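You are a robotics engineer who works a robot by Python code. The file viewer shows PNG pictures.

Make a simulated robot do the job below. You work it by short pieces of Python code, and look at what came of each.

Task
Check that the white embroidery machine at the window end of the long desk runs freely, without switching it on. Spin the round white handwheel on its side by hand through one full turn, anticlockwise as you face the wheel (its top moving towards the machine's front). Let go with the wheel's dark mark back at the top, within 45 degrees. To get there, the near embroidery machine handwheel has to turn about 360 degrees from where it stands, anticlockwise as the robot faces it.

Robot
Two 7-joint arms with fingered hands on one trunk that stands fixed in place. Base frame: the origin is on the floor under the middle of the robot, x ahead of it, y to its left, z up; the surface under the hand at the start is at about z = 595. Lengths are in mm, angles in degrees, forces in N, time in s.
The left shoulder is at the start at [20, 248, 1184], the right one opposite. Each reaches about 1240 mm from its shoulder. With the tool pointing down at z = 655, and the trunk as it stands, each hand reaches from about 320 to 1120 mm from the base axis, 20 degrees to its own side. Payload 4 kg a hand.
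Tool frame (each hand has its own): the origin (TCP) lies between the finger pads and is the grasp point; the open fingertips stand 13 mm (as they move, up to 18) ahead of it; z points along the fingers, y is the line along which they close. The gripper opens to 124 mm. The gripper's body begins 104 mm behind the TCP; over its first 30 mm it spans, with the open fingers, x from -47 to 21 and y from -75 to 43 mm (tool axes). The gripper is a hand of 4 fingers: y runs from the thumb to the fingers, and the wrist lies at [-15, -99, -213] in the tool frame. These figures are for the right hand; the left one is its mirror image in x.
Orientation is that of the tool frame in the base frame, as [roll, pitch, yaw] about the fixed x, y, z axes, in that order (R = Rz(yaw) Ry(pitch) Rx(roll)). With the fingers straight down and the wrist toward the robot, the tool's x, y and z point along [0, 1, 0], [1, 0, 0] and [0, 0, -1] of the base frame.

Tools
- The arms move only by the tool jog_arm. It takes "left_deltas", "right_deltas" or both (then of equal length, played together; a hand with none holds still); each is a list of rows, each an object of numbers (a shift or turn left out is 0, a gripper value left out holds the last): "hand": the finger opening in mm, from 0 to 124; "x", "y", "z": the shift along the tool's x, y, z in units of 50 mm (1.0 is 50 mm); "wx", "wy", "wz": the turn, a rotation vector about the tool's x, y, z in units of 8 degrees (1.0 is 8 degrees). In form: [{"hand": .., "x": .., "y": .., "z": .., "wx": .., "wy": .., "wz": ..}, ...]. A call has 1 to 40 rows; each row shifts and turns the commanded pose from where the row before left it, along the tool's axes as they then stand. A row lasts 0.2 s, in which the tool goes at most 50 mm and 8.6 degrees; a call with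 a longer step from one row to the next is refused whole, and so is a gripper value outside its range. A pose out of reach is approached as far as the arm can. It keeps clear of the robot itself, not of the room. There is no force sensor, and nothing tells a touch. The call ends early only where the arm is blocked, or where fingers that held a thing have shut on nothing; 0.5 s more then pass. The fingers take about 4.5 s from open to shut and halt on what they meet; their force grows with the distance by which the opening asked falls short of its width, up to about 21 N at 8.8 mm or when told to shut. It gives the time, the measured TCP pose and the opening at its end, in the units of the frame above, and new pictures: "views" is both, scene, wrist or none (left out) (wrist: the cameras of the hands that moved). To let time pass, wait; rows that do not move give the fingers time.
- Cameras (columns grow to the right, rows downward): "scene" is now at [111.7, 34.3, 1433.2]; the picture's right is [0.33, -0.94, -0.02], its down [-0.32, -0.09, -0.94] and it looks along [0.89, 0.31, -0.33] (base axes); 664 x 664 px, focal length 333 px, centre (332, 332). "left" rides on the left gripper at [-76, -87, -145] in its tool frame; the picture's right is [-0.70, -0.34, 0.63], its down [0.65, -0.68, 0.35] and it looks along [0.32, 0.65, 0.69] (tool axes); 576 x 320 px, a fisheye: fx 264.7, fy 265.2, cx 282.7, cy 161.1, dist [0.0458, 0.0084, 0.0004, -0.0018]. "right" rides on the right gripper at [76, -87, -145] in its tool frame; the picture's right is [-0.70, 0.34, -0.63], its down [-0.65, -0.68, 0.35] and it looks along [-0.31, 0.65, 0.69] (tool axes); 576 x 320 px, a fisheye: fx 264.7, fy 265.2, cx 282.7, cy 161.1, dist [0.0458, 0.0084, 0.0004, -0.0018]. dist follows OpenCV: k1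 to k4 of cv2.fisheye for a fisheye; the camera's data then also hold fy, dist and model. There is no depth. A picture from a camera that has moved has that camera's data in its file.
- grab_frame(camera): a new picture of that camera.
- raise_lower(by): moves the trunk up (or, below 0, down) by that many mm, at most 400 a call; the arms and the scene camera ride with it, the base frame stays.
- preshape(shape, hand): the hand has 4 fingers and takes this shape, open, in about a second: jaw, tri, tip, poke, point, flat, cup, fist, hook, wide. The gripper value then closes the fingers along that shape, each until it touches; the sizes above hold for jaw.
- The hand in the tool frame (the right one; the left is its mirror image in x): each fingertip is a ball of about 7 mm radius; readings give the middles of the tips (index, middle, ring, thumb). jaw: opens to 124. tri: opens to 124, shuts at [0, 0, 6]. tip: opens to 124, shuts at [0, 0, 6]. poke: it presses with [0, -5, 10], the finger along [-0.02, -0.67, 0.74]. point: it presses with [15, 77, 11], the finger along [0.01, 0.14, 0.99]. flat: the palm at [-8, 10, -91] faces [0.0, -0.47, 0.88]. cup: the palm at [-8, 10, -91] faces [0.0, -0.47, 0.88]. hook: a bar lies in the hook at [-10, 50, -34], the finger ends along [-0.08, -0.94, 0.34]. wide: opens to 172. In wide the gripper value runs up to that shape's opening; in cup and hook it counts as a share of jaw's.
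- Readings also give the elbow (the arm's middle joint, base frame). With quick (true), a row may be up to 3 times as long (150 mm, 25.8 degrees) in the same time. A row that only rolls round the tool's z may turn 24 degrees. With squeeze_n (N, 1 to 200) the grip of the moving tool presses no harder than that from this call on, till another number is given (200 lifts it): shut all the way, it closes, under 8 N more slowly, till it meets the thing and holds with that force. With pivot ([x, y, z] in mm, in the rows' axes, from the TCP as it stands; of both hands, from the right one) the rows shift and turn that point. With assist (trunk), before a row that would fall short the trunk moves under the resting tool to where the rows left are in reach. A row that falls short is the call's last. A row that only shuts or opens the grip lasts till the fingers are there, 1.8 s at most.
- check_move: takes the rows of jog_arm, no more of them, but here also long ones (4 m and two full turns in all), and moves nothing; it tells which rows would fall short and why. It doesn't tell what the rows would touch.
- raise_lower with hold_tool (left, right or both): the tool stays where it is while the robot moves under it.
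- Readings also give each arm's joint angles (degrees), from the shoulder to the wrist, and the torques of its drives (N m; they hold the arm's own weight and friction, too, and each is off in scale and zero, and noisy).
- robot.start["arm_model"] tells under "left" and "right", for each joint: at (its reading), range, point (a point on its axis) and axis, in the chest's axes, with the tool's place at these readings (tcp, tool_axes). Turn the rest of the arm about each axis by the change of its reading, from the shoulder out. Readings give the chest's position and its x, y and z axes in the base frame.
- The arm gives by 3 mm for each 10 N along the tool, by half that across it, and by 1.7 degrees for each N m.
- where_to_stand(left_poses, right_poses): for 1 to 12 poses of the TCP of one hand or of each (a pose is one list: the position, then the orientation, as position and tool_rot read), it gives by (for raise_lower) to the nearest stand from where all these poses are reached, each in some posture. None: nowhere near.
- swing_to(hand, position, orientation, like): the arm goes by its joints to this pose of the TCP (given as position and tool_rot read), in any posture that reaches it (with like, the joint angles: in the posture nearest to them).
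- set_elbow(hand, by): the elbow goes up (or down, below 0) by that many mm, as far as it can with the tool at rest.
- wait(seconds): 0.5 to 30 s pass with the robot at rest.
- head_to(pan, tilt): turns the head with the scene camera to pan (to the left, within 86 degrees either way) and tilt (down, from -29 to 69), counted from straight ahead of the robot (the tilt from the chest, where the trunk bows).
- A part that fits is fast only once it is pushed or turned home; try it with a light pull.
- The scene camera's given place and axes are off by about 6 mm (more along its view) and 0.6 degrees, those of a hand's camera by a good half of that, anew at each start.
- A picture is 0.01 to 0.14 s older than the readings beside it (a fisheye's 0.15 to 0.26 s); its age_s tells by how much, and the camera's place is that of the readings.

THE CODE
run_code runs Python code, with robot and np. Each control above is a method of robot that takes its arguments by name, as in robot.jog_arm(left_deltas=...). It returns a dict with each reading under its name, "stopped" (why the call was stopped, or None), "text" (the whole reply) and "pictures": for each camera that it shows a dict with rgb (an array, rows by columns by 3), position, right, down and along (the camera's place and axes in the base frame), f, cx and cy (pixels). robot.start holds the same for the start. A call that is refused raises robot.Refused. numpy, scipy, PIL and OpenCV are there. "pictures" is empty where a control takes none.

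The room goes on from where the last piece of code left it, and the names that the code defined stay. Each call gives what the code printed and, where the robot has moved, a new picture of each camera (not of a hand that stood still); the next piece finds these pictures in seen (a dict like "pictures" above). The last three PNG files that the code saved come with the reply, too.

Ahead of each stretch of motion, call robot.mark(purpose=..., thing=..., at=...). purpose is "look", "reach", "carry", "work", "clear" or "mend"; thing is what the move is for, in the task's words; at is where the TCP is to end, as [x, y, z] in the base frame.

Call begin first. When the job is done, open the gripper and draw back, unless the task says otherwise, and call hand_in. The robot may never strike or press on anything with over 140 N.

Request:
begin()

```text
The code runs in /workdir/runs/start0.
time_s: 0.0
left_position: [578.6, 348.1, 1162.3]
left_tool_rot: [180.0, 0.2, 90.0]
left_gripper_width: 123.8
left_shape: jaw
left_fingertips: [[-8.3, 69.2, 5.5], [9.4, 69.3, 4.6], [26.4, 70.0, -0.3], [-0.4, -69.2, 1.2]]
left_joint angles: [65.3, 59.8, -29.1, 127.9, 67.9, -106.0, 48.9]
left_joint torques: [27.39, 9.74, 11.92, 0.53, -0.94, 0.27, 0.23]
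left_elbow: [279.5, 688.1, 1087.2]
right_position: [847.8, -195.9, 1252.9]
right_tool_rot: [-179.9, 0.1, 90.0]
right_gripper_width: 123.6
right_shape: jaw
right_fingertips: [[8.0, 68.8, 4.7], [-8.6, 69.3, 4.7], [-26.2, 70.1, -0.1], [-0.4, -68.7, 0.8]]
right_joint angles: [96.4, 35.2, -62.2, 86.7, -117.2, 94.7, -136.3]
right_joint torques: [46.25, 0.53, 13.48, 2.72, -0.6, -0.89, 0.38]
right_elbow: [460.8, -521.0, 1229.5]
trunk travel left (down, up): [-342.0, 136.0]
chest position: [-13.8, 1.6, 1184.6]
chest axes: [[0.9987, 0.0003, -0.0507], [-0.0004, 1.0, -0.0013], [0.0507, 0.0013, 0.9987]]
head pan, tilt: [19.1, 16.5]
at 0 s; pictures: scene, right, left
```

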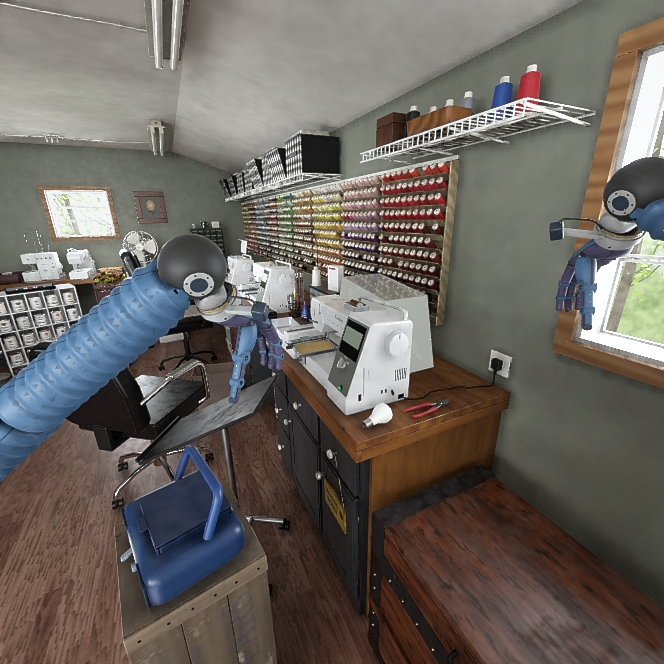

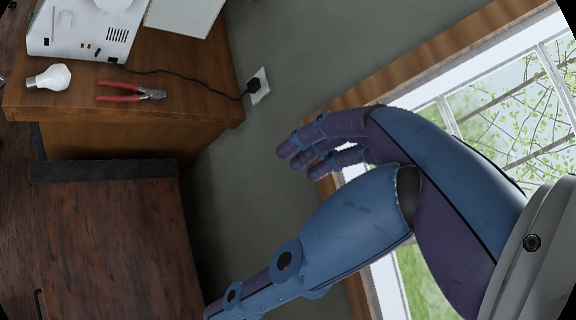

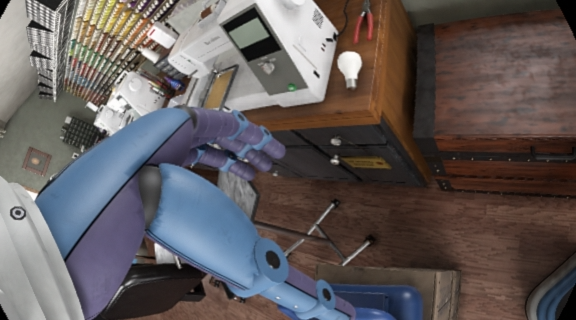

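```python
from PIL import Image
import json
s=robot.start
print(s.keys())
for k,p in s['pictures'].items():
    print(k,{a:(b if a!='rgb' else b.shape) for a,b in p.items()})
print(json.dumps(s['arm_model'],default=lambda o:o.tolist()))
def crop(p,box,sc,name):
    im=Image.fromarray(p['rgb']).crop(box); im=im.resize((im.width*sc,im.height*sc),Image.BICUBIC); im.save(name)
crop(s['pictures']['scene'],(300,270,460,440),6,'a.png')
crop(s['pictures']['right'],(0,0,200,130),5,'b.png')
crop(s['pictures']['left'],(200,0,400,130),5,'c.png')
```

```text
dict_keys(['stopped', 'text', 'time_s', 'left_position', 'left_tool_rot', 'left_gripper_width', 'left_shape', 'left_fingertips', 'left_joint angles', 'left_joint torques', 'left_elbow', 'right_position', 'right_tool_rot', 'right_gripper_width', 'right_shape', 'right_fingertips', 'right_joint angles', 'right_joint torques', 'right_elbow', 'trunk travel left (down, up)', 'chest position', 'chest axes', 'head pan, tilt', 'pictures', 'arm_model'])
scene {'position': array([ 111.7,   34.3, 1433.2]), 'right': array([ 0.3276, -0.9447, -0.0154]), 'down': array([-0.3165, -0.0944, -0.9439]), 'along': array([ 0.8902,  0.3141, -0.3299]), 'f': 332.9, 'cx': 332.0, 'cy': 332.0, 'age_s': 0.044, 'rgb': (664, 664, 3)}
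right {'position': array([ 762.4, -118.2, 1398.7]), 'right': array([ 0.3391, -0.6953,  0.6336]), 'down': array([-0.6822, -0.6456, -0.3434]), 'along': array([ 0.6479, -0.3158, -0.6932]), 'f': 264.7, 'cx': 282.7, 'cy': 161.1, 'fy': 265.2, 'dist': array([ 0.0458,  0.0084,  0.0004, -0.0018]), 'model': 'fisheye', 'age_s': 0.236, 'rgb': (320, 576, 3)}
left {'position': array([ 490.6,  271.7, 1308.9]), 'right': array([-0.3368, -0.6973, -0.6328]), 'down': array([-0.6822,  0.6439, -0.3464]), 'along': array([ 0.6489,  0.3149, -0.6926]), 'f': 264.7, 'cx': 282.7, 'cy': 161.1, 'fy': 265.2, 'dist': array([ 0.0458,  0.0084,  0.0004, -0.0018]), 'model': 'fisheye', 'age_s': 0.192, 'rgb': (320, 576, 3)}
{"left": {"at": [65.31, 59.83, -29.14, 127.89, 67.93, -105.99, 48.87], "range": [[-66.0, 170.0], [-23.0, 147.0], [-147.0, 147.0], [2.0, 144.0], [-164.0, 164.0], [-115.0, 115.0], [-172.0, 172.0]], "point": [[34.0, 161.3, 2.0], [34.0, 246.6, 2.1], [105.4, 381.5, -30.1], [299.2, 687.3, -82.5], [376.2, 595.4, 20.2], [476.1, 358.8, 221.6], [511.6, 358.9, 179.6]], "axis": [[0.0001, -1.0, -0.0013], [0.4131, -0.0011, 0.9107], [-0.4576, -0.8648, 0.2065], [0.4865, -0.438, -0.756], [-0.3063, 0.7248, -0.6171], [-0.5755, -0.6574, -0.4865], [-0.6445, -0.0016, 0.7646]], "slides": [false, false, false, false, false, false, false], "tcp": [586.7, 344.2, 14.1], "tool_axes": [[-0.0006, 1.0, 0.0016], [0.9985, 0.0005, 0.0546], [0.0546, 0.0016, -0.9985]]}, "right": {"at": [96.38, 35.16, -62.25, 86.7, -117.21, 94.66, -136.26], "range": [[-66.0, 170.0], [-23.0, 147.0], [-147.0, 147.0], [2.0, 144.0], [-164.0, 164.0], [-115.0, 115.0], [-172.0, 172.0]], "point": [[34.0, -164.2, 1.6], [34.0, -249.6, 1.5], [160.7, -339.4, 16.2], [472.8, -522.6, 69.6], [578.0, -439.4, 152.8], [740.6, -214.7, 324.9], [776.1, -214.6, 282.8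]], "axis": [[0.0001, -1.0, -0.0013], [0.116, 0.0013, -0.9933], [0.812, -0.576, 0.0941], [-0.3689, -0.3818, 0.8474], [0.4981, 0.6885, 0.527], [-0.5291, 0.7229, -0.4443], [0.6442, 0.0014, -0.7649]], "slides": [false, false, false, false, false, false, false], "tcp": [851.1, -199.3, 117.4], "tool_axes": [[-0.0005, 1.0, 0.0014], [0.9985, 0.0004, 0.0542], [0.0542, 0.0014, -0.9985]]}}
at 0 s; pictures: a.png, b.png, c.png
```

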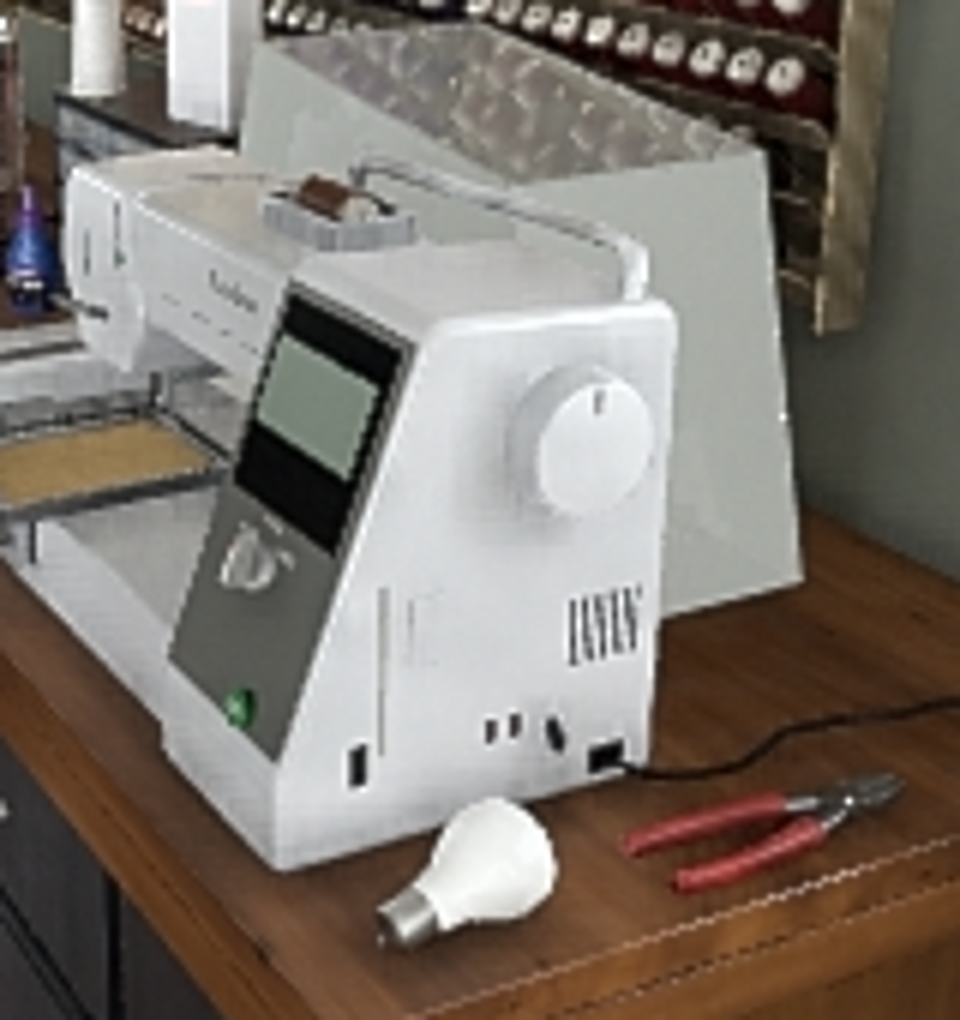

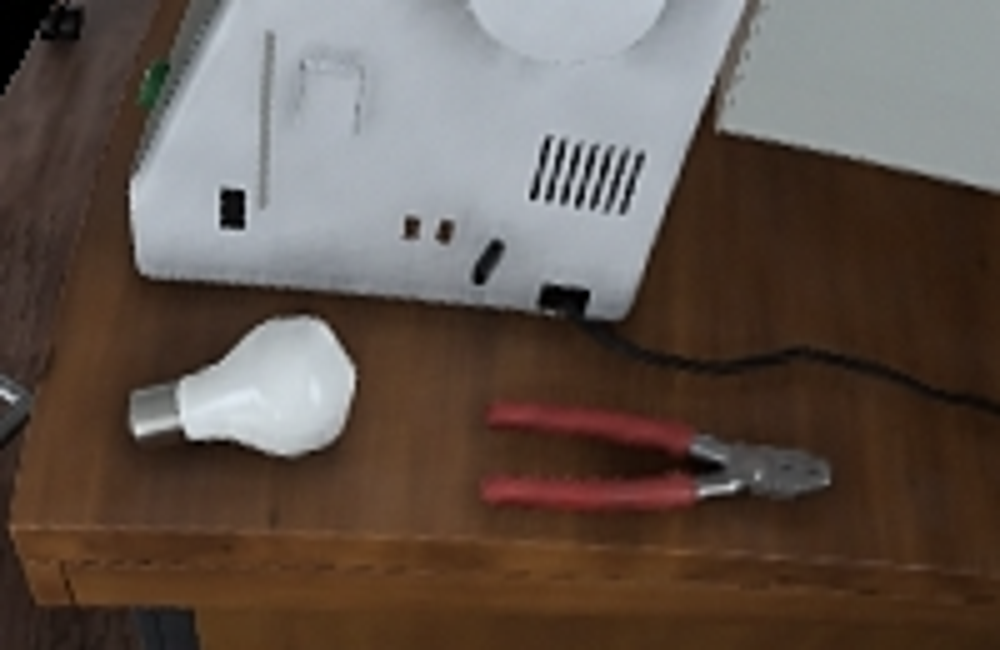

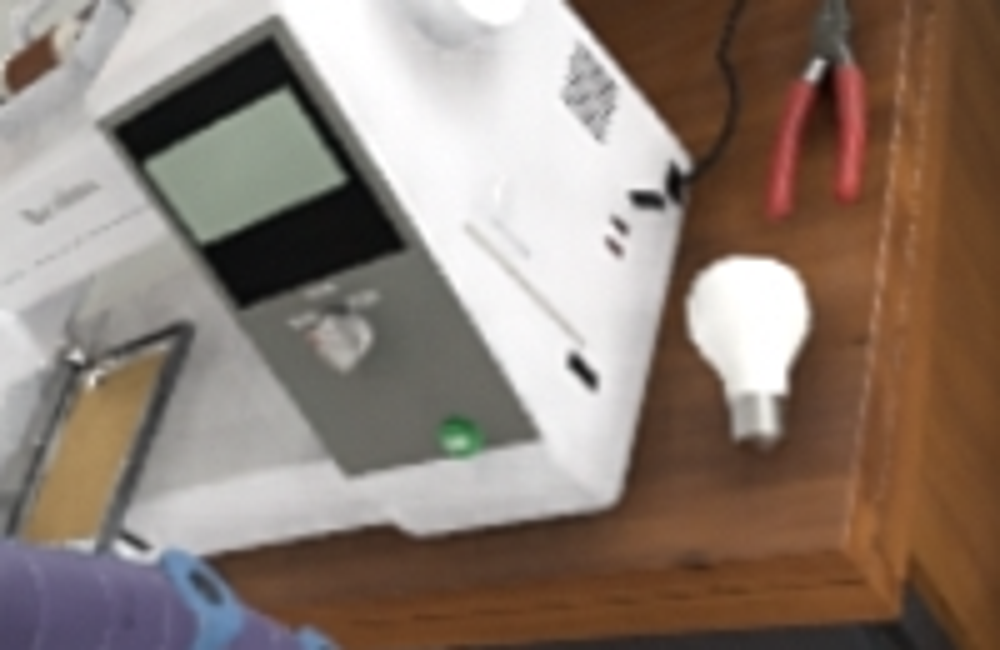

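```python
import cv2
from scipy.spatial.transform import Rotation as Rot
from scipy.optimize import least_squares
np.set_printoptions(precision=2,suppress=True,linewidth=150)
def ray(p,uv):
    u,v=uv
    if p.get('model')=='fisheye':
        x=(u-p['cx'])/p['f']; y=(v-p['cy'])/p['fy']; td=np.hypot(x,y); t=td; k=p['dist']
        for _ in range(30): t=td/(1+k[0]*t**2+k[1]*t**4+k[2]*t**6+k[3]*t**8)
        d=np.array([np.sin(t)*x/td,np.sin(t)*y/td,np.cos(t)])
    else:
        d=np.array([(u-p['cx'])/p['f'],(v-p['cy'])/p['f'],1])
    w=d[0]*p['right']+d[1]*p['down']+d[2]*p['along']
    return np.array(p['position'],float),w/np.linalg.norm(w)
def proj(p,X):
    X=np.atleast_2d(X)-p['position']; x=X@p['right']; y=X@p['down']; z=X@p['along']
    if p.get('model')=='fisheye':
        r=np.hypot(x,y); t=np.arctan2(r,z); k=p['dist']; td=t*(1+k[0]*t**2+k[1]*t**4+k[2]*t**6+k[3]*t**8)
        return np.c_[p['cx']+p['f']*td*x/r,p['cy']+p['fy']*td*y/r]
    return np.c_[p['cx']+p['f']*x/z,p['cy']+p['f']*y/z]
def tri(rs):
    A=sum(np.eye(3)-np.outer(d,d) for o,d in rs); b=sum((np.eye(3)-np.outer(d,d))@o for o,d in rs)
    X=np.linalg.solve(A,b); return X,np.array([np.linalg.norm(np.cross(X-o,d)) for o,d in rs])
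P0=s['pictures']
F={'green':((240,707),(153,85),(459,436)),'slot':((358,765),(232,208),(583,370)),'p1':((491,731),(411,228),(614,246)),'p2':((516,725),(445,231),(620,226)),'sw':((555,734),(488,262),(647,200)),'inlet':((605,756),(564,299),(675,182)),'vent':((604,626),(587,175),(590,92)),'lt':((384,589),(269,33),(467,226)),'lb':((381,755),(263,208),(585,346)),
'pl1':((626,848),(488,414),(778,214)),'pl2':((675,882),(483,491),(849,200)),'corner':((280,872),(142,277),(620,505))}
T={}
for k,(a,b,c) in F.items():
    rs=[ray(P0['scene'],(300+a[0]/6,270+a[1]/6)),ray(P0['right'],(b[0]/5-.5,b[1]/5-.5)),ray(P0['left'],(200+c[0]/5-.5,c[1]/5-.5))]
    T[k],e=tri(rs); print(k,T[k],e)
fr=[robot.grab_frame(camera='scene')['pictures']['scene'] for i in range(6)]
av=dict(fr[0]); av['rgb']=np.mean([f['rgb'] for f in fr],0).astype(np.uint8)
crop(av,(375,320,425,370),20,'a.png')
```

```text
green [1026.75  337.56  909.25] [6.96 2.67 4.85]
slot [1026.07  271.16  885.47] [6.76 3.25 4.04]
p1 [1084.44  211.89  884.86] [7.56 3.36 5.02]
p2 [1096.24  200.91  883.98] [8.   3.83 4.77]
sw [1105.7   179.53  876.74] [7.16 3.21 4.9 ]
inlet [1139.59  155.25  848.44] [7.2  3.29 5.06]
vent [1138.2   160.35  931.4 ] [7.78 3.54 5.  ]
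lt [1035.84  261.48  986.42] [7.32 3.55 4.03]
lb [1036.48  261.46  887.28] [6.83 3.01 4.47]
pl1 [1072.19  133.41  833.65] [7.44 4.13 4.39]
pl2 [1041.32  104.02  835.06] [5.97 3.44 3.12]
corner [996.   305.92 830.01] [6.4  3.5  3.16]
at 0 s; pictures: a.png
```

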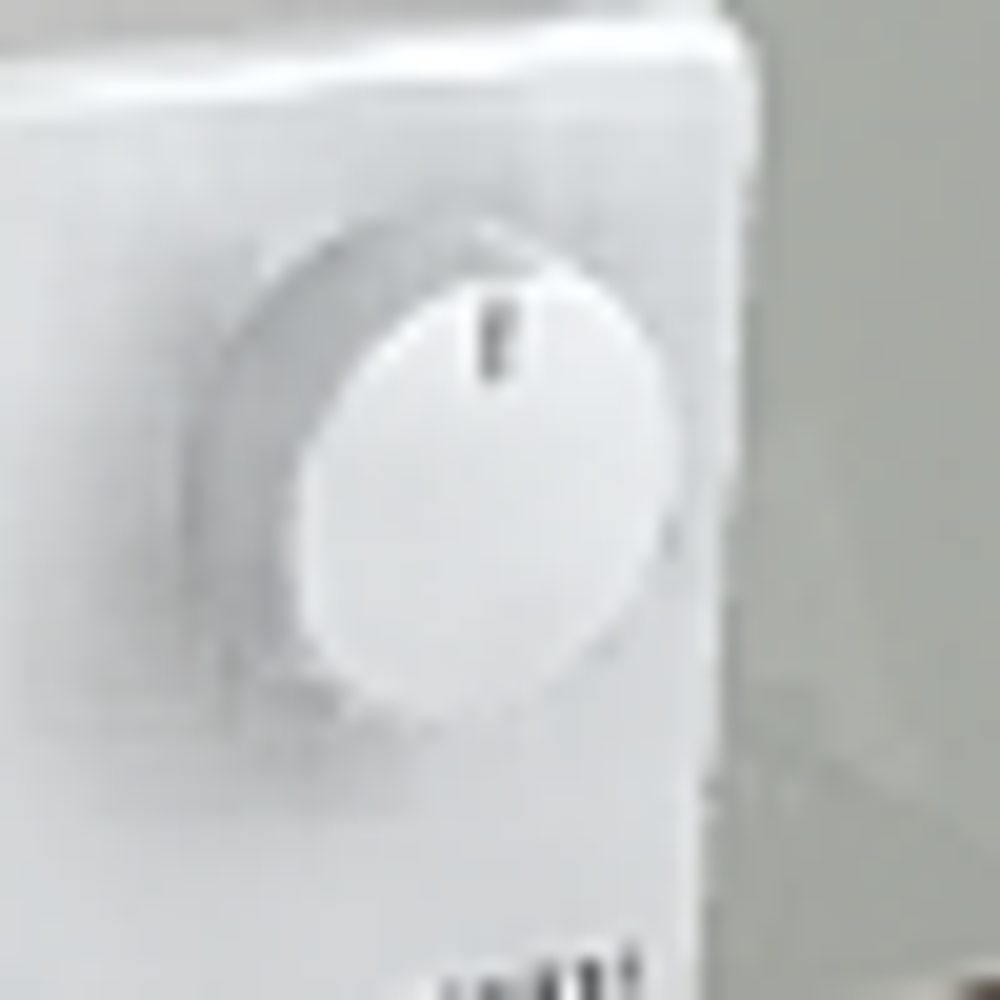

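```python
def avg(cam,n=6):
    fr=[robot.grab_frame(camera=cam)['pictures'][cam] for i in range(n)]
    av=dict(fr[-1]); av['rgb']=np.mean([f['rgb'] for f in fr],0).round().astype(np.uint8); return av
A0={'scene':av,'right':avg('right'),'left':avg('left')}
def cropc(p,box,sc,name,lo=0,hi=255,pts=None):
    a=np.clip((p['rgb'].astype(float)-lo)/(hi-lo)*255,0,255).astype(np.uint8)
    im=Image.fromarray(a).crop(box); im=np.array(im.resize((im.width*sc,im.height*sc),Image.BICUBIC))
    if pts is not None:
        off=.5 if p.get('model')=='fisheye' else 0
        for q in pts: cv2.circle(im,(int((q[0]+off-box[0])*sc),int((q[1]+off-box[1])*sc)),2,(255,0,0),-1)
    Image.fromarray(im).save(name)
cropc(A0['right'],(80,0,150,30),14,'b.png',100,220)
cropc(A0['left'],(265,0,325,25),16,'c.png',150,255)
```

```text
at 0 s; pictures: b.png, c.png
```

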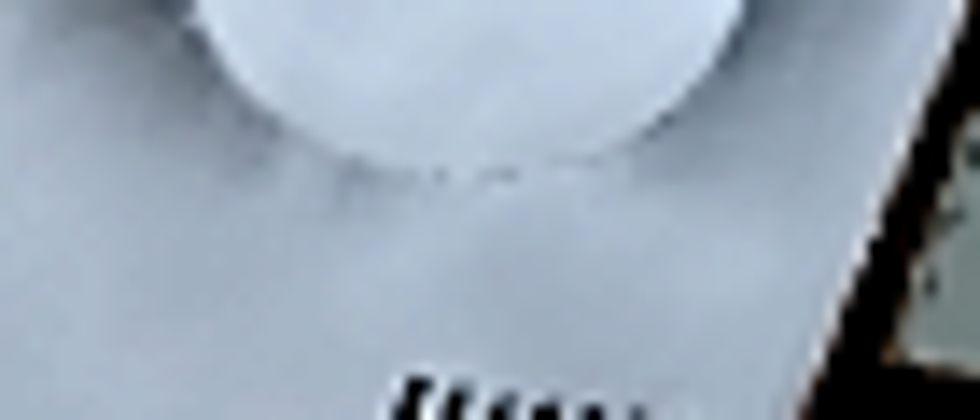

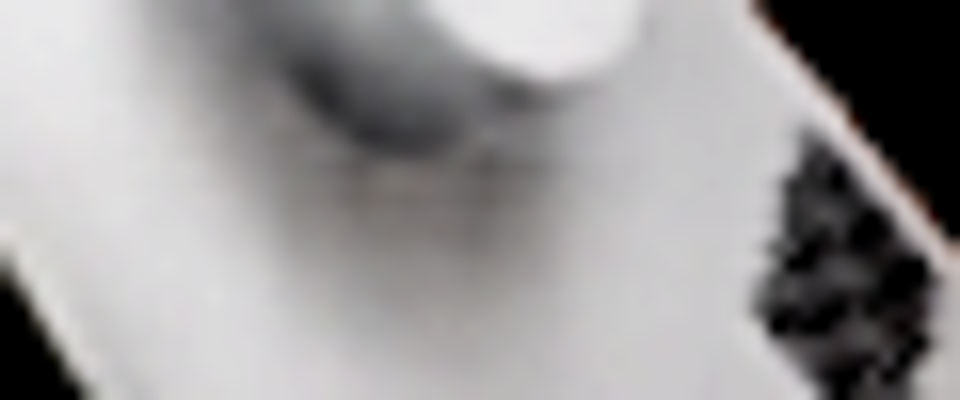

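```python
def adj(p,d):
    q=dict(p); B=np.c_[p['right'],p['down'],p['along']]
    B2=B@Rot.from_rotvec(np.radians(d[3:6])).as_matrix()
    q['position']=p['position']+B@d[:3]; q['right'],q['down'],q['along']=B2.T; return q
obs={k:[np.array((300+a[0]/6,270+a[1]/6)),np.array((b[0]/5-.5,b[1]/5-.5)),np.array((200+c[0]/5-.5,c[1]/5-.5))] for k,(a,b,c) in F.items()}
rim={'scene':np.array([(500,268),(420,305),(360,365),(310,450),(290,540),(305,640),(360,700),(440,718),(530,695),(600,640),(655,550),(680,450),(660,350),(590,280)])/20+(375,320),
'right':np.array([(195,5),(225,70),(280,125),(360,160),(440,175),(500,173),(590,157),(660,120),(715,62),(745,5)])/14+(79.5,-.5),
'left':np.array([(425,5),(460,45),(510,75),(560,84),(610,62),(640,15)])/16+(264.5,-.5)}
base={'scene':np.array([(400,212),(320,250),(240,335),(195,430),(185,520),(205,610)])/20+(375,320),
'left':np.array([(290,75),(330,120),(400,155),(450,148)])/16+(264.5,-.5)}
cams=['scene','right','left']; keys=list(F)
def circ_res(p,uvs,C,a,r):
    out=[]
    for uv in uvs:
        o,d=ray(p,uv); X=o+d*((C-o)@a)/(d@a); out.append(np.linalg.norm(X-C)-r)
    return np.array(out)
def res0(x):
    cs=[adj(P0[c],x[6*i:6*i+6]) for i,c in enumerate(cams)]
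    C=x[18:21]; yaw=np.radians(x[21]); r=x[22]; h=x[23]; rb=x[24]; a=np.array([np.cos(yaw),np.sin(yaw),0])
    out=[x[0:3]/[4,4,7],x[3:6]/.4,x[6:9]/2.5,x[9:12]/.25,x[12:15]/2.5,x[15:18]/.25]
    for j,k in enumerate(keys):
        X=x[25+3*j:28+3*j]
        for i in range(3): out.append((proj(cs[i],X)[0]-obs[k][i])/.4)
        if k in('slot','p1','p2','vent','lt','lb'): out.append([((X-C)@a-h)/.7])
    for i,c in enumerate(cams):
        out.append(circ_res(cs[i],rim[c],C,a,r)/1.2)
        if c in base: out.append(circ_res(cs[i],base[c],C+a*h,a,rb)/2)
    return np.concatenate(out)
x0=np.r_[np.zeros(18),1100,155,1060,45,35,30,35,np.concatenate([T[k] for k in keys])]
so=least_squares(res0,x0); x=so.x; cov=np.linalg.inv(so.jac.T@so.jac)
print(x[:18].reshape(3,6)); print(x[18:25],np.sqrt(np.diag(cov))[18:25],so.cost); print(x[25:].reshape(-1,3))
X0=x.copy()
```

```text
[[-1.98 -2.15  1.08  0.24 -0.3  -0.16]
 [ 0.21  0.53  0.08  0.07 -0.02  0.  ]
 [ 0.62 -0.06  0.41 -0.    0.12  0.07]]
[1094.58  166.63 1055.42   45.08   37.09   25.31   39.06] [5.12 2.69 3.82 0.61 0.43 1.1  0.95] 9.279083309659809
[[1025.    338.97  912.32]
 [1024.1   272.66  889.04]
 [1082.63  214.01  888.15]
 [1093.88  203.    887.71]
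 [1102.87  181.39  880.86]
 [1136.23  157.19  853.13]
 [1134.95  162.28  935.51]
 [1033.92  263.12  989.5 ]
 [1034.09  262.84  891.08]
 [1069.19  135.45  838.73]
 [1038.55  106.16  839.8 ]
 [ 994.11  307.28  833.77]]
at 0 s; pictures: none, as the robot has not moved
```

```python
C=X0[18:21].copy(); yaw=np.radians(X0[21]); a=np.array([np.cos(yaw),np.sin(yaw),0]); up=np.array([0,0,1.])
def Rtool(phi,a_=None):
    a_=a if a_ is None else a_
    y=up-a_*(up@a_); y/=np.linalg.norm(y)
    return np.c_[np.cross(y,a_),y,a_]@Rot.from_euler('z',phi,degrees=True).as_matrix()   # phi>0: clockwise as faced; 0: fingers on top
def rpy(R): return Rot.from_matrix(R).as_euler('xyz',degrees=True)
def Rm(r): return Rot.from_euler('xyz',r,degrees=True).as_matrix()
def row(p0,R0,p1,R1,hand=None):
    d=R0.T@(np.array(p1)-p0)/50; w=Rot.from_matrix(R0.T@R1).as_rotvec(degrees=True)/8
    r=dict(x=d[0],y=d[1],z=d[2],wx=w[0],wy=w[1],wz=w[2]); r={k:float(v) for k,v in r.items()}
    if hand is not None: r['hand']=float(hand)
    return r
for h in('right','left'):
    poses=[list(map(float,np.r_[C,rpy(Rtool(ph))])) for ph in range(0,360,30)]
    print(h,robot.where_to_stand(**{h+'_poses':poses})['text'])
    for ph,po in zip(range(0,360,30),poses):
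        print(ph,robot.where_to_stand(**{h+'_poses':[po]})['text'].replace('\n',' '))
p0=np.array(s['right_position']);R0=Rm(s['right_tool_rot'])
r=robot.check_move(right_deltas=[row(p0,R0,C,Rtool(90))]+[{'wz':-15/8}]*24); print(r)
```

```text
solution.py:74: UserWarning: Gimbal lock detected. Setting third angle to zero since it is not possible to uniquely determine all angles.
right by: None
0 by: -300.0
30 by: -300.0
60 by: -300.0
90 by: -300.0
120 by: -200.0
150 by: -200.0
180 by: -200.0
210 by: None
240 by: None
270 by: None
300 by: -300.0
330 by: -300.0
left by: None
0 by: -300.0
30 by: -300.0
60 by: -300.0
90 by: -200.0
120 by: -200.0
150 by: -200.0
180 by: -200.0
210 by: None
240 by: None
270 by: None
300 by: None
330 by: -300.0
{'stopped': None, 'text': 'right hand would fall short: row 1, 2, 3, 4, 5, 6, 7, 8, 9, 10, 11, 12, 13, 14, 15, 25 (row 1: joint 5 at its end (1 is at the shoulder); short by 115.0 mm and 23.0 degrees; another posture of the arm reaches the last pose; with assist the robot looks for a place from which the rows are in reach)\nright fingertips at the last pose, as now bent (base frame): [[1146.0, 120.0, 1066.0], [1146.0, 120.0, 1049.0], [1143.0, 116.0, 1032.0], [1045.0, 215.0, 1058.0]]', 'right hand would fall short': 'row 1, 2, 3, 4, 5, 6, 7, 8, 9, 10, 11, 12, 13, 14, 15, 25 (row 1: joint 5 at its end (1 is at the shoulder); short by 115.0 mm and 23.0 degrees; another posture of the arm reaches the last pose; with assist the robot looks for a place from which the rows are in reach)', 'right fingertips at the last pose, as now bent (base frame)': [[1146.0, 120.0, 1066.0], [1146.0, 120.0, 1049.0], [1143.0, 116.0, 1032.0], [1045.0, 215.0, 1058.0]], 'pictures': {}}
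at 0 s; pictures: scene
```

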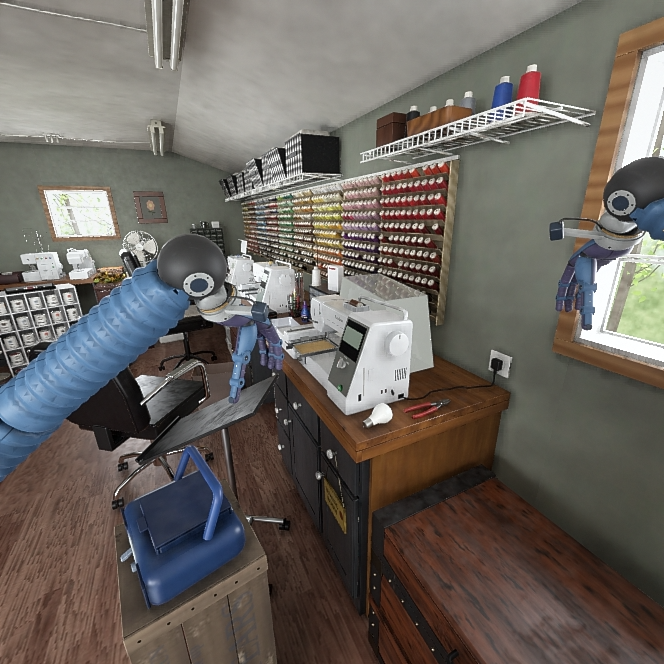

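```python
import warnings; warnings.filterwarnings('ignore')
AM=s['arm_model']
def rodr(ax,t):
    K=np.array([[0,-ax[2],ax[1]],[ax[2],0,-ax[0]],[-ax[1],ax[0],0]]); return np.eye(3)+np.sin(t)*K+(1-np.cos(t))*K@K
MM={h:dict(at=np.array(m['at']),pt=np.array(m['point']),ax=np.array(m['axis'])/np.linalg.norm(m['axis'],axis=1)[:,None],tcp=np.array(m['tcp']),R=np.array(m['tool_axes']).T,rg=np.array(m['range'])) for h,m in AM.items()}
CH0=(np.array(s['chest position']),np.array(s['chest axes']).T)
def fk(h,q,ch=None):
    ch=CH0 if ch is None else ch
    m=MM[h]; R=ch[1].copy(); t=ch[0].copy(); pts=[];axs=[]
    for i in range(7):
        pts.append(R@m['pt'][i]+t); axs.append(R@m['ax'][i])
        Ri=rodr(m['ax'][i],np.radians(q[i]-m['at'][i])); t=t+R@(m['pt'][i]-Ri@m['pt'][i]); R=R@Ri
    return R@m['tcp']+t,R@m['R'],np.array(pts),np.array(axs)
for h in('right','left'):
    p,R,pts,axs=fk(h,s[h+'_joint angles']); print(p,s[h+'_position'],rpy(R)); print(pts); print('wrist in tool',R.T@(pts[5]-p),'axis7',R.T@axs[6])
    for q4 in(2,10,20,30,40,60):
        q=np.array(s[h+'_joint angles']);q[3]=q4;pts=fk(h,q)[2];print(q4,np.linalg.norm(pts[5]-pts[1]))
for ph in range(0,360,30):
    W=C+Rtool(ph)@np.array([-15,-99,-213]); Wl=C+Rtool(ph)@np.array([15,-99,-213])
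    print(ph,W,np.linalg.norm(W-[20,-248,1187]),np.linalg.norm(Wl-[20,248,1187]))
```

```text
[ 842.06 -198.   1259.62] [847.8, -195.9, 1252.9] [179.79  -0.01  90.03]
[[  20.3  -162.59 1184.69]
 [  20.33 -247.99 1184.7 ]
 [ 147.58 -337.82 1193.11]
 [ 461.91 -521.09 1230.99]
 [ 571.14 -437.88 1308.79]
 [ 742.17 -213.14 1472.45]
 [ 775.5  -213.09 1428.61]]
wrist in tool [ -15.05  -99.09 -213.19] axis7 [-0.   0.6  0.8]
2 1001.0608972913935
10 1002.5168519113748
20 997.4804386739153
30 984.8646128411688
40 964.765989881005
60 902.7922061914518
[ 572.77  345.84 1168.69] [578.6, 348.1, 1162.3] [179.73   0.01  90.07]
[[  20.19  162.91 1184.66]
 [  20.16  248.21 1184.65]
 [  89.84  383.05 1148.65]
 [ 280.73  688.75 1086.01]
 [ 362.78  597.02 1184.88]
 [ 472.66  360.75 1381.43]
 [ 506.01  360.8  1337.71]]
wrist in tool [  15.    -99.09 -213.2 ] axis7 [ 0.  -0.6 -0.8]
2 1001.0224662615285
10 1002.4716217755961
20 997.427574512658
30 984.805138474355
40 964.7009492696075
60 902.7190121367315
0 [954.79   5.22 956.42] 995.5537404572484 967.9111796308861
30 [918.32  41.59 962.18] 970.2510653585706 923.9376822982605
60 [888.78  71.05 992.93] 945.6378604012806 890.1448350695241
90 [ 874.07   85.72 1040.42] 928.5979789643158 877.1368789825647
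120 [ 878.15   81.65 1091.93] 924.1938587093565 889.2999953478483
150 [ 899.92   59.94 1133.65] 933.7760182706384 922.527489931752
180 [ 933.55   26.4  1154.42] 954.4285730435646 966.3567458780003
210 [ 970.02   -9.97 1148.65] 980.139796840712 1008.4823107956282
240 [ 999.57  -39.44 1117.91] 1003.9074599563854 1038.4313095036287
270 [1014.27  -54.1  1070.42] 1019.6896315270551 1049.4419028641353
300 [1010.19  -50.03 1018.91] 1023.6829893596471 1039.154911566456
330 [988.42 -28.32 977.18] 1014.9499982181516 1009.772470548981
at 0 s; pictures: none, as the robot has not moved
```

```python
def wts(p,R,h='right'): return robot.where_to_stand(**{h+'_poses':[list(map(float,np.r_[p,rpy(R)]))]})['text']
for ph in(120,200,290,20):
    print(ph,[(dx,wts(C+[dx,0,0],Rtool(ph))[4:]) for dx in(-200,-150,-100,-75,-50,-25,0,25,50,75,100,150)])
for ph in (240,225,210,195,180,150,120):
    r=robot.check_move(right_deltas=[row(p0,R0,C,Rtool(ph))]+[{'wz':-15/8}]*24); print(ph,r['text'].split('\n')[0])
```

```text
120 [(-200, '0.0'), (-150, '0.0'), (-100, '-100.0'), (-75, '-200.0'), (-50, '-200.0'), (-25, '-200.0'), (0, '-200.0'), (25, '-200.0'), (50, '-200.0'), (75, '-300.0'), (100, 'None'), (150, 'None')]
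200 [(-200, '0.0'), (-150, '-100.0'), (-100, '-100.0'), (-75, '-200.0'), (-50, '-200.0'), (-25, '-200.0'), (0, '-200.0'), (25, 'None'), (50, 'None'), (75, 'None'), (100, 'None'), (150, 'None')]
290 [(-200, '-100.0'), (-150, '-300.0'), (-100, '-300.0'), (-75, '-300.0'), (-50, '-300.0'), (-25, '-300.0'), (0, 'None'), (25, 'None'), (50, 'None'), (75, 'None'), (100, 'None'), (150, 'None')]
20 [(-200, '0.0'), (-150, '-100.0'), (-100, '-300.0'), (-75, '-300.0'), (-50, '-300.0'), (-25, '-300.0'), (0, '-300.0'), (25, '-300.0'), (50, '-300.0'), (75, 'None'), (100, 'None'), (150, 'None')]
240 right hand would fall short: row 1, 2, 3, 4, 5, 6, 7, 8, 9, 10, 11, 12, 13, 19, 20, 21, 22, 23, 24, 25 (row 1: joint 5, 7 at its end (1 is at the shoulder); short by 137.0 mm and 48.0 degrees; another posture of the arm reaches the last pose; with assist the robot looks for a place from which the rows are in reach)
225 right hand would fall short: row 10, 11, 12, 13, 14, 15, 16, 17, 18, 19, 20, 21, 22, 23, 24 (row 10: joint 3, 5 at its end (1 is at the shoulder); short by 2.0 mm and 5.0 degrees; another posture of the arm reaches the last pose; with assist the robot looks for a place from which the rows are in reach)
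210 right hand would fall short: row 9, 10, 11, 12, 13, 14, 15, 16, 17, 18, 19, 20, 21, 22, 23 (row 9: joint 3, 5 at its end (1 is at the shoulder); short by 1.0 mm and 5.0 degrees; another posture of the arm reaches the last pose; with assist the robot looks for a place from which the rows are in reach)
195 right hand would fall short: row 8, 9, 10, 11, 12, 13, 14, 15, 16, 17, 18, 19, 20, 21, 22 (row 8: joint 3, 5 at its end (1 is at the shoulder); short by 1.0 mm and 5.0 degrees; another posture of the arm reaches the last pose; with assist the robot looks for a place from which the rows are in reach)
180 right hand would fall short: row 7, 8, 9, 10, 11, 12, 13, 14, 15, 16, 17, 18, 19, 20, 21 (row 7: joint 3, 5 at its end (1 is at the shoulder); short by 2.0 mm and 5.0 degrees; another posture of the arm reaches the last pose; with assist the robot looks for a place from which the rows are in reach)
150 right hand would fall short: row 5, 6, 7, 8, 9, 10, 11, 12, 13, 14, 15, 16, 17, 18, 19 (row 5: joint 3, 5 at its end (1 is at the shoulder); short by 1.0 mm and 5.0 degrees; another posture of the arm reaches the last pose; with assist the robot looks for a place from which the rows are in reach)
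120 right hand would fall short: row 3, 4, 5, 6, 7, 8, 9, 10, 11, 12, 13, 14, 15, 16, 17 (row 3: joint 3, 5 at its end (1 is at the shoulder); short by 1.0 mm and 5.0 degrees; another posture of the arm reaches the last pose; with assist the robot looks for a place from which the rows are in reach)
at 0 s; pictures: scene
```

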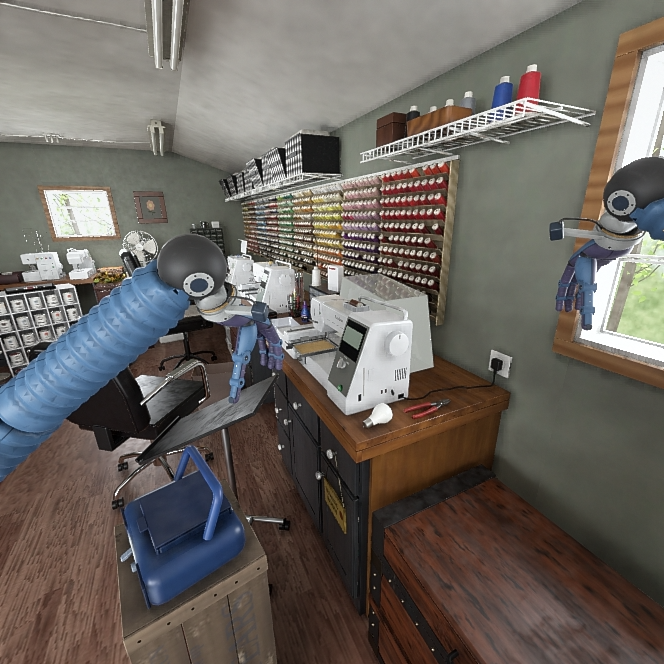

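```python
def swivel(pts,h='right'):
    S,E,W=pts[1],pts[3],pts[5]; n=(W-S)/np.linalg.norm(W-S); d=-up-n*(-up@n); d/=np.linalg.norm(d); o=np.cross(d,n)*(1 if h=='right' else -1)
    return np.degrees(np.arctan2((E-S)@o,(E-S)@d))
def ik(h,p,R,q0,sw=None,ch=None,w=0):
    def f(q):
        pp,RR,pts,_=fk(h,q,ch)
        o=[pp-p,Rot.from_matrix(R.T@RR).as_rotvec(degrees=True)*5,(q-q0)*max(w,1e-4)]
        if sw is not None: o.append([swivel(pts,h)-sw])
        return np.concatenate(o)
    lb=np.full(7,-1e3);lb[3]=7.5
    q0=np.array(q0,float);q0[3]=max(q0[3],15)
    so=least_squares(f,q0,bounds=(lb,1e3)); return so.x,np.linalg.norm(so.fun[:6])
qs=np.array(s['right_joint angles']); print(swivel(fk('right',qs)[2]))
for sw in(20,60,90):
    q=np.array([80,10,-60,30,60,-40,40.]); print('sw',sw)
    for ph in list(range(225,-31,-15)):
        q,e=ik('right',C,Rtool(ph),q,sw); print(ph,q.round(0),round(e,1),fk('right',q)[2][3].round(0))
```

```text
68.59381206376955
sw 20
225 [ 78.  -8. -23.  25.  76. -64. 167.] 0.0 [ 525. -157. 1092.]
210 [ 75.  -8. -23.  33.  64. -63. 165.] 0.0 [ 520. -160. 1066.]
195 [ 73.  -8. -24.  39.  52. -62. 162.] 0.0 [ 514. -160. 1044.]
180 [ 71.  -8. -25.  44.  40. -60. 158.] 0.0 [ 508. -157. 1024.]
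165 [ 68.  -9. -26.  48.  28. -57. 154.] 0.0 [ 500. -153. 1005.]
150 [ 66.  -9. -27.  51.  17. -53. 149.] 0.0 [ 492. -149.  986.]
135 [ 64.  -9. -28.  53.   6. -49. 145.] 0.0 [ 484. -146.  969.]
120 [ 62. -10. -29.  54.  -6. -43. 142.] 0.0 [ 476. -144.  954.]
105 [ 61. -10. -29.  54. -19. -36. 140.] 0.0 [ 469. -144.  941.]
90 [ 60. -10. -30.  53. -35. -28. 142.] 0.0 [ 465. -144.  933.]
75 [ 59.  -9. -30.  51. -57. -21. 151.] 0.0 [ 463. -145.  929.]
60 [ 59.  -9. -30.  48. -92. -17. 173.] 0.0 [ 464. -146.  930.]
45 [  60.   -9.  -29.   43. -132.  -19.  201.] 0.0 [ 468. -147.  937.]
30 [  62.   -9.  -28.   38. -160.  -26.  216.] 0.0 [ 476. -147.  952.]
15 [  65.   -9.  -27.   32. -178.  -35.  220.] 0.0 [ 486. -146.  974.]
0 [  69.  -10.  -26.   23. -190.  -46.  217.] 0.0 [ 499. -141. 1008.]
-15 [  76.  -12.  -19.    8. -204.  -58.  211.] 2.4 [ 514. -126. 1070.]
-30 [  77.  -11.  -18.    8. -215.  -62.  205.] 9.5 [ 518. -134. 1078.]
sw 60
225 [ 84.  -2. -61.  25. 116. -56. 166.] 0.0 [ 535. -194. 1123.]
210 [ 83.  -0. -61.  33. 101. -52. 167.] 0.0 [ 535. -214. 1113.]
195 [ 82.   1. -62.  39.  86. -49. 168.] 0.0 [ 535. -226. 1103.]
180 [ 80.   2. -62.  44.  70. -47. 169.] 0.0 [ 533. -233. 1092.]
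165 [ 79.   2. -62.  48.  55. -46. 170.] 0.0 [ 531. -237. 1080.]
150 [ 78.   3. -63.  51.  39. -45. 170.] 0.0 [ 528. -238. 1067.]
135 [ 76.   3. -63.  53.  24. -44. 170.] 0.0 [ 525. -238. 1053.]
120 [ 75.   2. -64.  54.   9. -42. 169.] 0.0 [ 521. -237. 1039.]
105 [ 73.   2. -65.  54.  -7. -40. 170.] 0.0 [ 517. -235. 1026.]
90 [ 72.   2. -65.  53. -24. -37. 171.] 0.0 [ 513. -232. 1015.]
75 [ 71.   2. -66.  51. -42. -35. 175.] 0.0 [ 510. -228. 1007.]
60 [ 70.   1. -66.  48. -63. -33. 181.] 0.0 [ 508. -224. 1002.]
45 [ 70.   0. -66.  43. -85. -33. 190.] 0.0 [ 507. -217. 1002.]
30 [  71.   -1.  -65.   38. -107.  -36.  198.] 0.0 [ 508. -207. 1006.]
15 [  72.   -2.  -65.   32. -126.  -41.  204.] 0.0 [ 511. -193. 1017.]
0 [  74.   -5.  -64.   23. -143.  -48.  207.] 0.0 [ 514. -171. 1035.]
-15 [  77.  -10.  -59.    8. -162.  -58.  207.] 2.3 [ 514. -126. 1070.]
-30 [  78.   -9.  -58.    8. -172.  -61.  202.] 9.5 [ 518. -134. 1078.]
sw 90
225 [ 90.  -1. -91.  25. 149. -51. 160.] 0.0 [ 539. -203. 1159.]
210 [ 91.   2. -90.  33. 134. -44. 161.] 0.0 [ 541. -228. 1166.]
195 [ 91.   3. -90.  39. 116. -39. 165.] 0.0 [ 541. -243. 1169.]
180 [ 91.   5. -90.  44.  97. -36. 171.] 0.0 [ 541. -253. 1169.]
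165 [ 91.   5. -91.  48.  76. -35. 178.] 0.0 [ 541. -258. 1165.]
150 [ 90.   5. -91.  51.  55. -35. 184.] 0.0 [ 541. -260. 1158.]
135 [ 89.   5. -91.  53.  37. -37. 188.] 0.0 [ 540. -260. 1148.]
120 [ 87.   5. -92.  54.  19. -39. 191.] 0.0 [ 539. -258. 1136.]
105 [ 86.   5. -93.  54.   3. -40. 192.] 0.0 [ 538. -254. 1123.]
90 [ 85.   4. -93.  53. -13. -42. 192.] 0.0 [ 536. -250. 1109.]
75 [ 83.   4. -94.  51. -29. -43. 192.] 0.0 [ 534. -245. 1096.]
60 [ 82.   3. -94.  48. -45. -43. 193.] 0.0 [ 532. -239. 1084.]
45 [ 81.   2. -94.  43. -62. -44. 195.] 0.0 [ 530. -230. 1075.]
30 [ 80.   1. -94.  38. -78. -46. 197.] 0.0 [ 528. -219. 1069.]
15 [ 80.  -1. -94.  32. -95. -48. 199.] 0.0 [ 526. -203. 1066.]
0 [  80.   -4.  -93.   23. -111.  -53.  202.] 0.0 [ 523. -177. 1066.]
-15 [  79.   -9.  -86.    8. -133.  -59.  205.] 2.3 [ 514. -126. 1070.]
-30 [  80.   -9.  -86.    8. -143.  -62.  199.] 9.5 [ 518. -134. 1079.]
at 0 s; pictures: none, as the robot has not moved
```

```python
for dz,dx in((-200,26),(-280,40)):
  ch=(CH0[0]+[dx,0,dz],CH0[1])
  for sw in(15,50,90,130):
    q=np.array([80,0,-sw,50,150,40,0.]); print('dz',dz,'sw',sw)
    for ph in list(range(120,-301,-30)):
        q,e=ik('right',C,Rtool(ph),q,sw,ch); print(ph,q.round(0),round(e,1),fk('right',q,ch)[2][3].round(0))
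print('crate corner',tri([ray(P0['scene'],(267,556)),ray(P0['left'],(458,271))]))
print('outlet',tri([ray(P0['scene'],(497,364)),ray(P0['right'],(254,85))]))
print('desk corner',tri([ray(P0['scene'],(358,451)),ray(P0['right'],(2,105)),ray(P0['left'],(368,108))]))
crop(A0['scene'],(60,340,320,664),3,'a.png')
```

```text
-150 [  84.  -10.  -16.   39. -124.   74.   -4.] 0.0 [ 557. -151.  945.]
-180 [  81.  -11.  -17.   48. -145.   74.  -17.] 0.0 [ 551. -138.  913.]
-210 [  76.  -12.  -19.   55. -165.   69.  -32.] 0.0 [ 540. -125.  872.]
-240 [  71.  -13.  -21.   60. -183.   58.  -47.] 0.0 [ 527. -119.  830.]
-270 [  67.  -12.  -23.   62. -199.   41.  -60.] 0.0 [ 515. -122.  795.]
-300 [  65.  -11.  -23.   61. -217.   21.  -68.] 0.0 [ 510. -133.  776.]
dz -200 sw 50
120 [ 81.   1. -51.  60. 195.  56. -25.] 0.0 [ 560. -225.  901.]
90 [ 77.   1. -52.  62. 171.  46. -34.] 0.0 [ 554. -231.  868.]
60 [ 75.   2. -53.  61. 144.  32. -35.] 0.0 [ 549. -238.  848.]
30 [ 75.   3. -53.  56.  96.  21. -14.] 0.0 [ 548. -243.  844.]
0 [ 76.   3. -52.  48.  33.  25.  24.] 0.0 [ 553. -242.  861.]
-30 [ 80.   1. -51.  39.  -3.  39.  33.] 0.0 [ 560. -232.  896.]
-60 [ 85.  -0. -51.  30. -26.  53.  27.] 0.0 [ 565. -216.  941.]
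-90 [ 90.  -2. -50.  26. -46.  61.  16.] 0.0 [ 566. -204.  980.]
-120 [ 91.  -1. -49.  30. -68.  63.   6.] 0.0 [ 566. -208.  994.]
-150 [ 90.  -0. -49.  39. -92.  63.  -0.] 0.0 [ 567. -218.  987.]
-180 [  88.    0.  -49.   48. -117.   63.   -7.] 0.0 [ 567. -223.  967.]
-210 [  85.    0.  -50.   55. -142.   61.  -16.] 0.0 [ 565. -224.  936.]
-240 [  81.    1.  -51.   60. -165.   56.  -25.] 0.0 [ 560. -225.  901.]
-270 [  77.    1.  -52.   62. -189.   46.  -34.] 0.0 [ 554. -231.  868.]
-300 [  75.    2.  -53.   61. -216.   32.  -35.] 0.0 [ 549. -238.  848.]
dz -200 sw 90
120 [ 99.   8. -87.  60. 214.  47.  -1.] 0.0 [ 564. -279. 1041.]
90 [ 96.   8. -89.  62. 185.  46.  -4.] 0.0 [ 566. -283. 1014.]
60 [ 93.   8. -90.  61. 155.  43.  -6.] 0.0 [ 566. -286.  989.]
30 [ 91.   8. -90.  56. 121.  39.  -2.] 0.0 [ 566. -287.  973.]
0 [ 91.   7. -90.  48.  83.  39.   7.] 0.0 [ 566. -279.  970.]
-30 [ 92.   6. -90.  39.  49.  44.  14.] 0.0 [ 567. -262.  981.]
-60 [ 95.   3. -90.  30.  21.  52.  13.] 0.0 [ 567. -238. 1003.]
-90 [ 97.   1. -89.  26.  -2.  57.   6.] 0.0 [ 565. -223. 1029.]
-120 [100.   2. -88.  30. -25.  55.  -2.] 0.0 [ 563. -232. 1054.]
-150 [102.   4. -88.  39. -52.  50.  -5.] 0.0 [ 561. -251. 1070.]
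-180 [102.   6. -87.  48. -83.  46.  -4.] 0.0 [ 560. -266. 1073.]
-210 [ 101.    7.  -87.   55. -115.   46.   -1.] 0.0 [ 561. -275. 1063.]
-240 [  99.    8.  -87.   60. -146.   47.   -1.] 0.0 [ 564. -279. 1041.]
-270 [  96.    8.  -89.   62. -175.   46.   -4.] 0.0 [ 566. -283. 1014.]
-300 [  93.    8.  -90.   61. -205.   43.   -6.] 0.0 [ 566. -286.  989.]
dz -200 sw 130
120 [ 117.    2. -124.   60.  230.   33.   23.] 0.0 [ 529. -238. 1181.]
90 [ 115.    2. -125.   62.  197.   42.   26.] 0.0 [ 537. -237. 1159.]
60 [ 111.    2. -127.   61.  170.   50.   21.] 0.0 [ 547. -239. 1130.]
30 [ 108.    2. -128.   56.  144.   53.   16.] 0.0 [ 554. -241. 1102.]
0 [ 106.    2. -129.   48.  117.   55.   11.] 0.0 [ 559. -240. 1079.]
-30 [ 104.    1. -129.   39.   90.   57.    8.] 0.0 [ 561. -232. 1066.]
-60 [ 104.   -0. -129.   30.   65.   60.    4.] 0.0 [ 561. -217. 1064.]
-90 [ 106.   -1. -128.   26.   42.   60.   -4.] 0.0 [ 557. -206. 1079.]
-120 [ 109.   -1. -127.   30.   21.   55.  -15.] 0.0 [ 550. -212. 1114.]
-150 [ 114.    1. -126.   39.   -3.   44.  -22.] 0.0 [ 539. -225. 1153.]
-180 [ 117.    2. -125.   48.  -36.   32.  -17.] 0.0 [ 529. -234. 1180.]
-210 [ 118.    2. -124.   55.  -84.   27.    4.] 0.0 [ 526. -238. 1189.]
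-240 [ 117.    2. -124.   60. -130.   33.   23.] 0.0 [ 529. -238. 1181.]
-270 [ 115.    2. -125.   62. -163.   42.   26.] 0.0 [ 537. -237. 1159.]
-300 [ 111.    2. -127.   61. -190.   50.   21.] 0.0 [ 547. -239. 1130.]
dz -280 sw 15
120 [ 76. -14. -19.  60. 178.  63. -48.] 0.0 [ 551. -111.  796.]
90 [ 72. -13. -21.  63. 164.  46. -64.] 0.0 [ 542. -115.  756.]
60 [ 69. -12. -21.  63. 153.  26. -78.] 0.0 [ 537. -128.  731.]
30 [ 69. -10. -21.  59. 138.   3. -86.] 0.0 [ 540. -144.  729.]
0 [  72.   -8.  -19.   52.  136.  -20. -107.] 0.0 [ 551. -159.  752.]
-30 [  77.   -8.  -18.   43.  125.  -40. -121.] 0.0 [ 564. -169.  798.]
-60 [  83.   -7.  -16.   34.  112.  -57. -138.] 0.0 [ 574. -171.  856.]
-90 [  89.   -8.  -15.   28.   96.  -69. -154.] 0.0 [ 575. -166.  908.]
-120 [  91.   -9.  -15.   30.   77.  -74. -169.] 0.0 [ 573. -159.  929.]
-150 [  90.  -10.  -15.   37.   56.  -77. -182.] 0.0 [ 572. -147.  916.]
-180 [  86.  -12.  -16.   46.   35.  -78. -196.] 0.0 [ 568. -132.  884.]
-210 [  81.  -13.  -17.   54.   15.  -73. -212.] 0.0 [ 561. -118.  842.]
-240 [  76.  -14.  -19.   60.   -2.  -63. -228.] 0.0 [ 551. -111.  796.]
-270 [  72.  -13.  -21.   63.  -16.  -46. -244.] 0.0 [ 542. -115.  756.]
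-300 [  69.  -12.  -21.   63.  -27.  -26. -258.] 0.0 [ 537. -128.  731.]
dz -280 sw 50
120 [ 86.  -0. -49.  60. 198.  60. -28.] 0.0 [ 579. -220.  865.]
90 [ 82.   1. -50.  63. 177.  50. -39.] 0.0 [ 576. -228.  829.]
60 [ 79.   2. -51.  63. 153.  35. -44.] 0.0 [ 572. -239.  805.]
30 [ 78.   3. -51.  59. 114.  19. -31.] 0.0 [ 571. -248.  798.]
0 [ 80.   3. -51.  52.  35.  18.  23.] 0.0 [ 573. -251.  812.]
-30 [ 84.   3. -50.  43.  -7.  34.  40.] 0.0 [ 578. -244.  846.]
-60 [ 89.   1. -50.  34. -29.  49.  34.] 0.0 [ 581. -228.  892.]
-90 [ 93.  -1. -49.  28. -48.  61.  22.] 0.0 [ 579. -211.  936.]
-120 [ 96.  -2. -48.  30. -69.  65.  11.] 0.0 [ 577. -206.  958.]
-150 [ 95.  -1. -48.  37. -92.  67.   2.] 0.0 [ 578. -211.  955.]
-180 [  93.   -1.  -48.   46. -116.   67.   -6.] 0.0 [ 580. -215.  935.]
-210 [  90.   -0.  -48.   54. -140.   65.  -16.] 0.0 [ 581. -217.  903.]
-240 [  86.   -0.  -49.   60. -162.   60.  -28.] 0.0 [ 579. -220.  865.]
-270 [  82.    1.  -50.   63. -183.   50.  -39.] 0.0 [ 576. -228.  829.]
-300 [  79.    2.  -51.   63. -207.   35.  -44.] 0.0 [ 572. -239.  805.]
dz -280 sw 90
120 [103.   7. -86.  60. 220.  50.  -6.] 0.0 [ 571. -279. 1003.]
90 [100.   8. -87.  63. 191.  48. -10.] 0.0 [ 575. -286.  976.]
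60 [ 98.   9. -88.  63. 162.  43. -13.] 0.0 [ 577. -294.  951.]
30 [ 96.  10. -89.  59. 129.  37.  -9.] 0.0 [ 578. -298.  935.]
0 [ 96.   9. -89.  52.  88.  34.   4.] 0.0 [ 579. -295.  932.]
-30 [ 97.   8. -89.  43.  49.  39.  16.] 0.0 [ 579. -280.  943.]
-60 [ 99.   5. -89.  34.  20.  48.  18.] 0.0 [ 578. -255.  964.]
-90 [102.   2. -88.  28.  -4.  56.  11.] 0.0 [ 574. -233.  991.]
-120 [105.   2. -87.  30. -27.  57.   3.] 0.0 [ 569. -230. 1016.]
-150 [106.   4. -86.  37. -52.  54.  -2.] 0.0 [ 566. -244. 1032.]
-180 [107.   5. -85.  46. -81.  51.  -3.] 0.0 [ 565. -260. 1035.]
-210 [ 106.    7.  -85.   54. -111.   50.   -4.] 0.0 [ 567. -271. 1025.]
-240 [ 103.    7.  -86.   60. -140.   50.   -6.] 0.0 [ 571. -279. 1003.]
-270 [ 100.    8.  -87.   63. -169.   48.  -10.] 0.0 [ 575. -286.  976.]
-300 [  98.    9.  -88.   63. -198.   43.  -13.] 0.0 [ 577. -294.  951.]
dz -280 sw 130
120 [ 122.    3. -123.   60.  239.   34.   14.] 0.0 [ 525. -242. 1141.]
90 [ 120.    3. -123.   63.  204.   41.   19.] 0.0 [ 534. -245. 1123.]
60 [ 117.    3. -125.   63.  175.   47.   17.] 0.0 [ 545. -249. 1097.]
30 [ 114.    4. -126.   59.  148.   50.   13.] 0.0 [ 554. -254. 1072.]
0 [ 111.    4. -127.   52.  120.   52.   10.] 0.0 [ 561. -255. 1051.]
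-30 [ 110.    3. -128.   43.   91.   53.    9.] 0.0 [ 564. -247. 1039.]
-60 [ 110.    1. -128.   34.   65.   57.    6.] 0.0 [ 564. -231. 1036.]
-90 [ 111.   -0. -127.   28.   41.   59.    0.] 0.0 [ 561. -214. 1046.]
-120 [ 114.   -1. -126.   30.   19.   57.  -10.] 0.0 [ 552. -212. 1074.]
-150 [ 118.    0. -125.   37.   -5.   48.  -17.] 0.0 [ 539. -221. 1109.]
-180 [ 121.    2. -124.   46.  -35.   37.  -16.] 0.0 [ 527. -232. 1136.]
-210 [ 122.    2. -123.   54.  -77.   31.   -2.] 0.0 [ 522. -238. 1146.]
-240 [ 122.    3. -123.   60. -121.   34.   14.] 0.0 [ 525. -242. 1141.]
-270 [ 120.    3. -123.   63. -156.   41.   19.] 0.0 [ 534. -245. 1123.]
-300 [ 117.    3. -125.   63. -185.   47.   17.] 0.0 [ 545. -249. 1097.]
crate corner (array([499.88, 303.33, 828.49]), array([5.18, 5.18]))
outlet (array([1350.51, -158.14,  916.03]), array([5.48, 5.48]))
desk corner (array([879.21, 239.28, 813.29]), array([17.75, 10.32, 11.58]))
at 0 s; pictures: a.png
```

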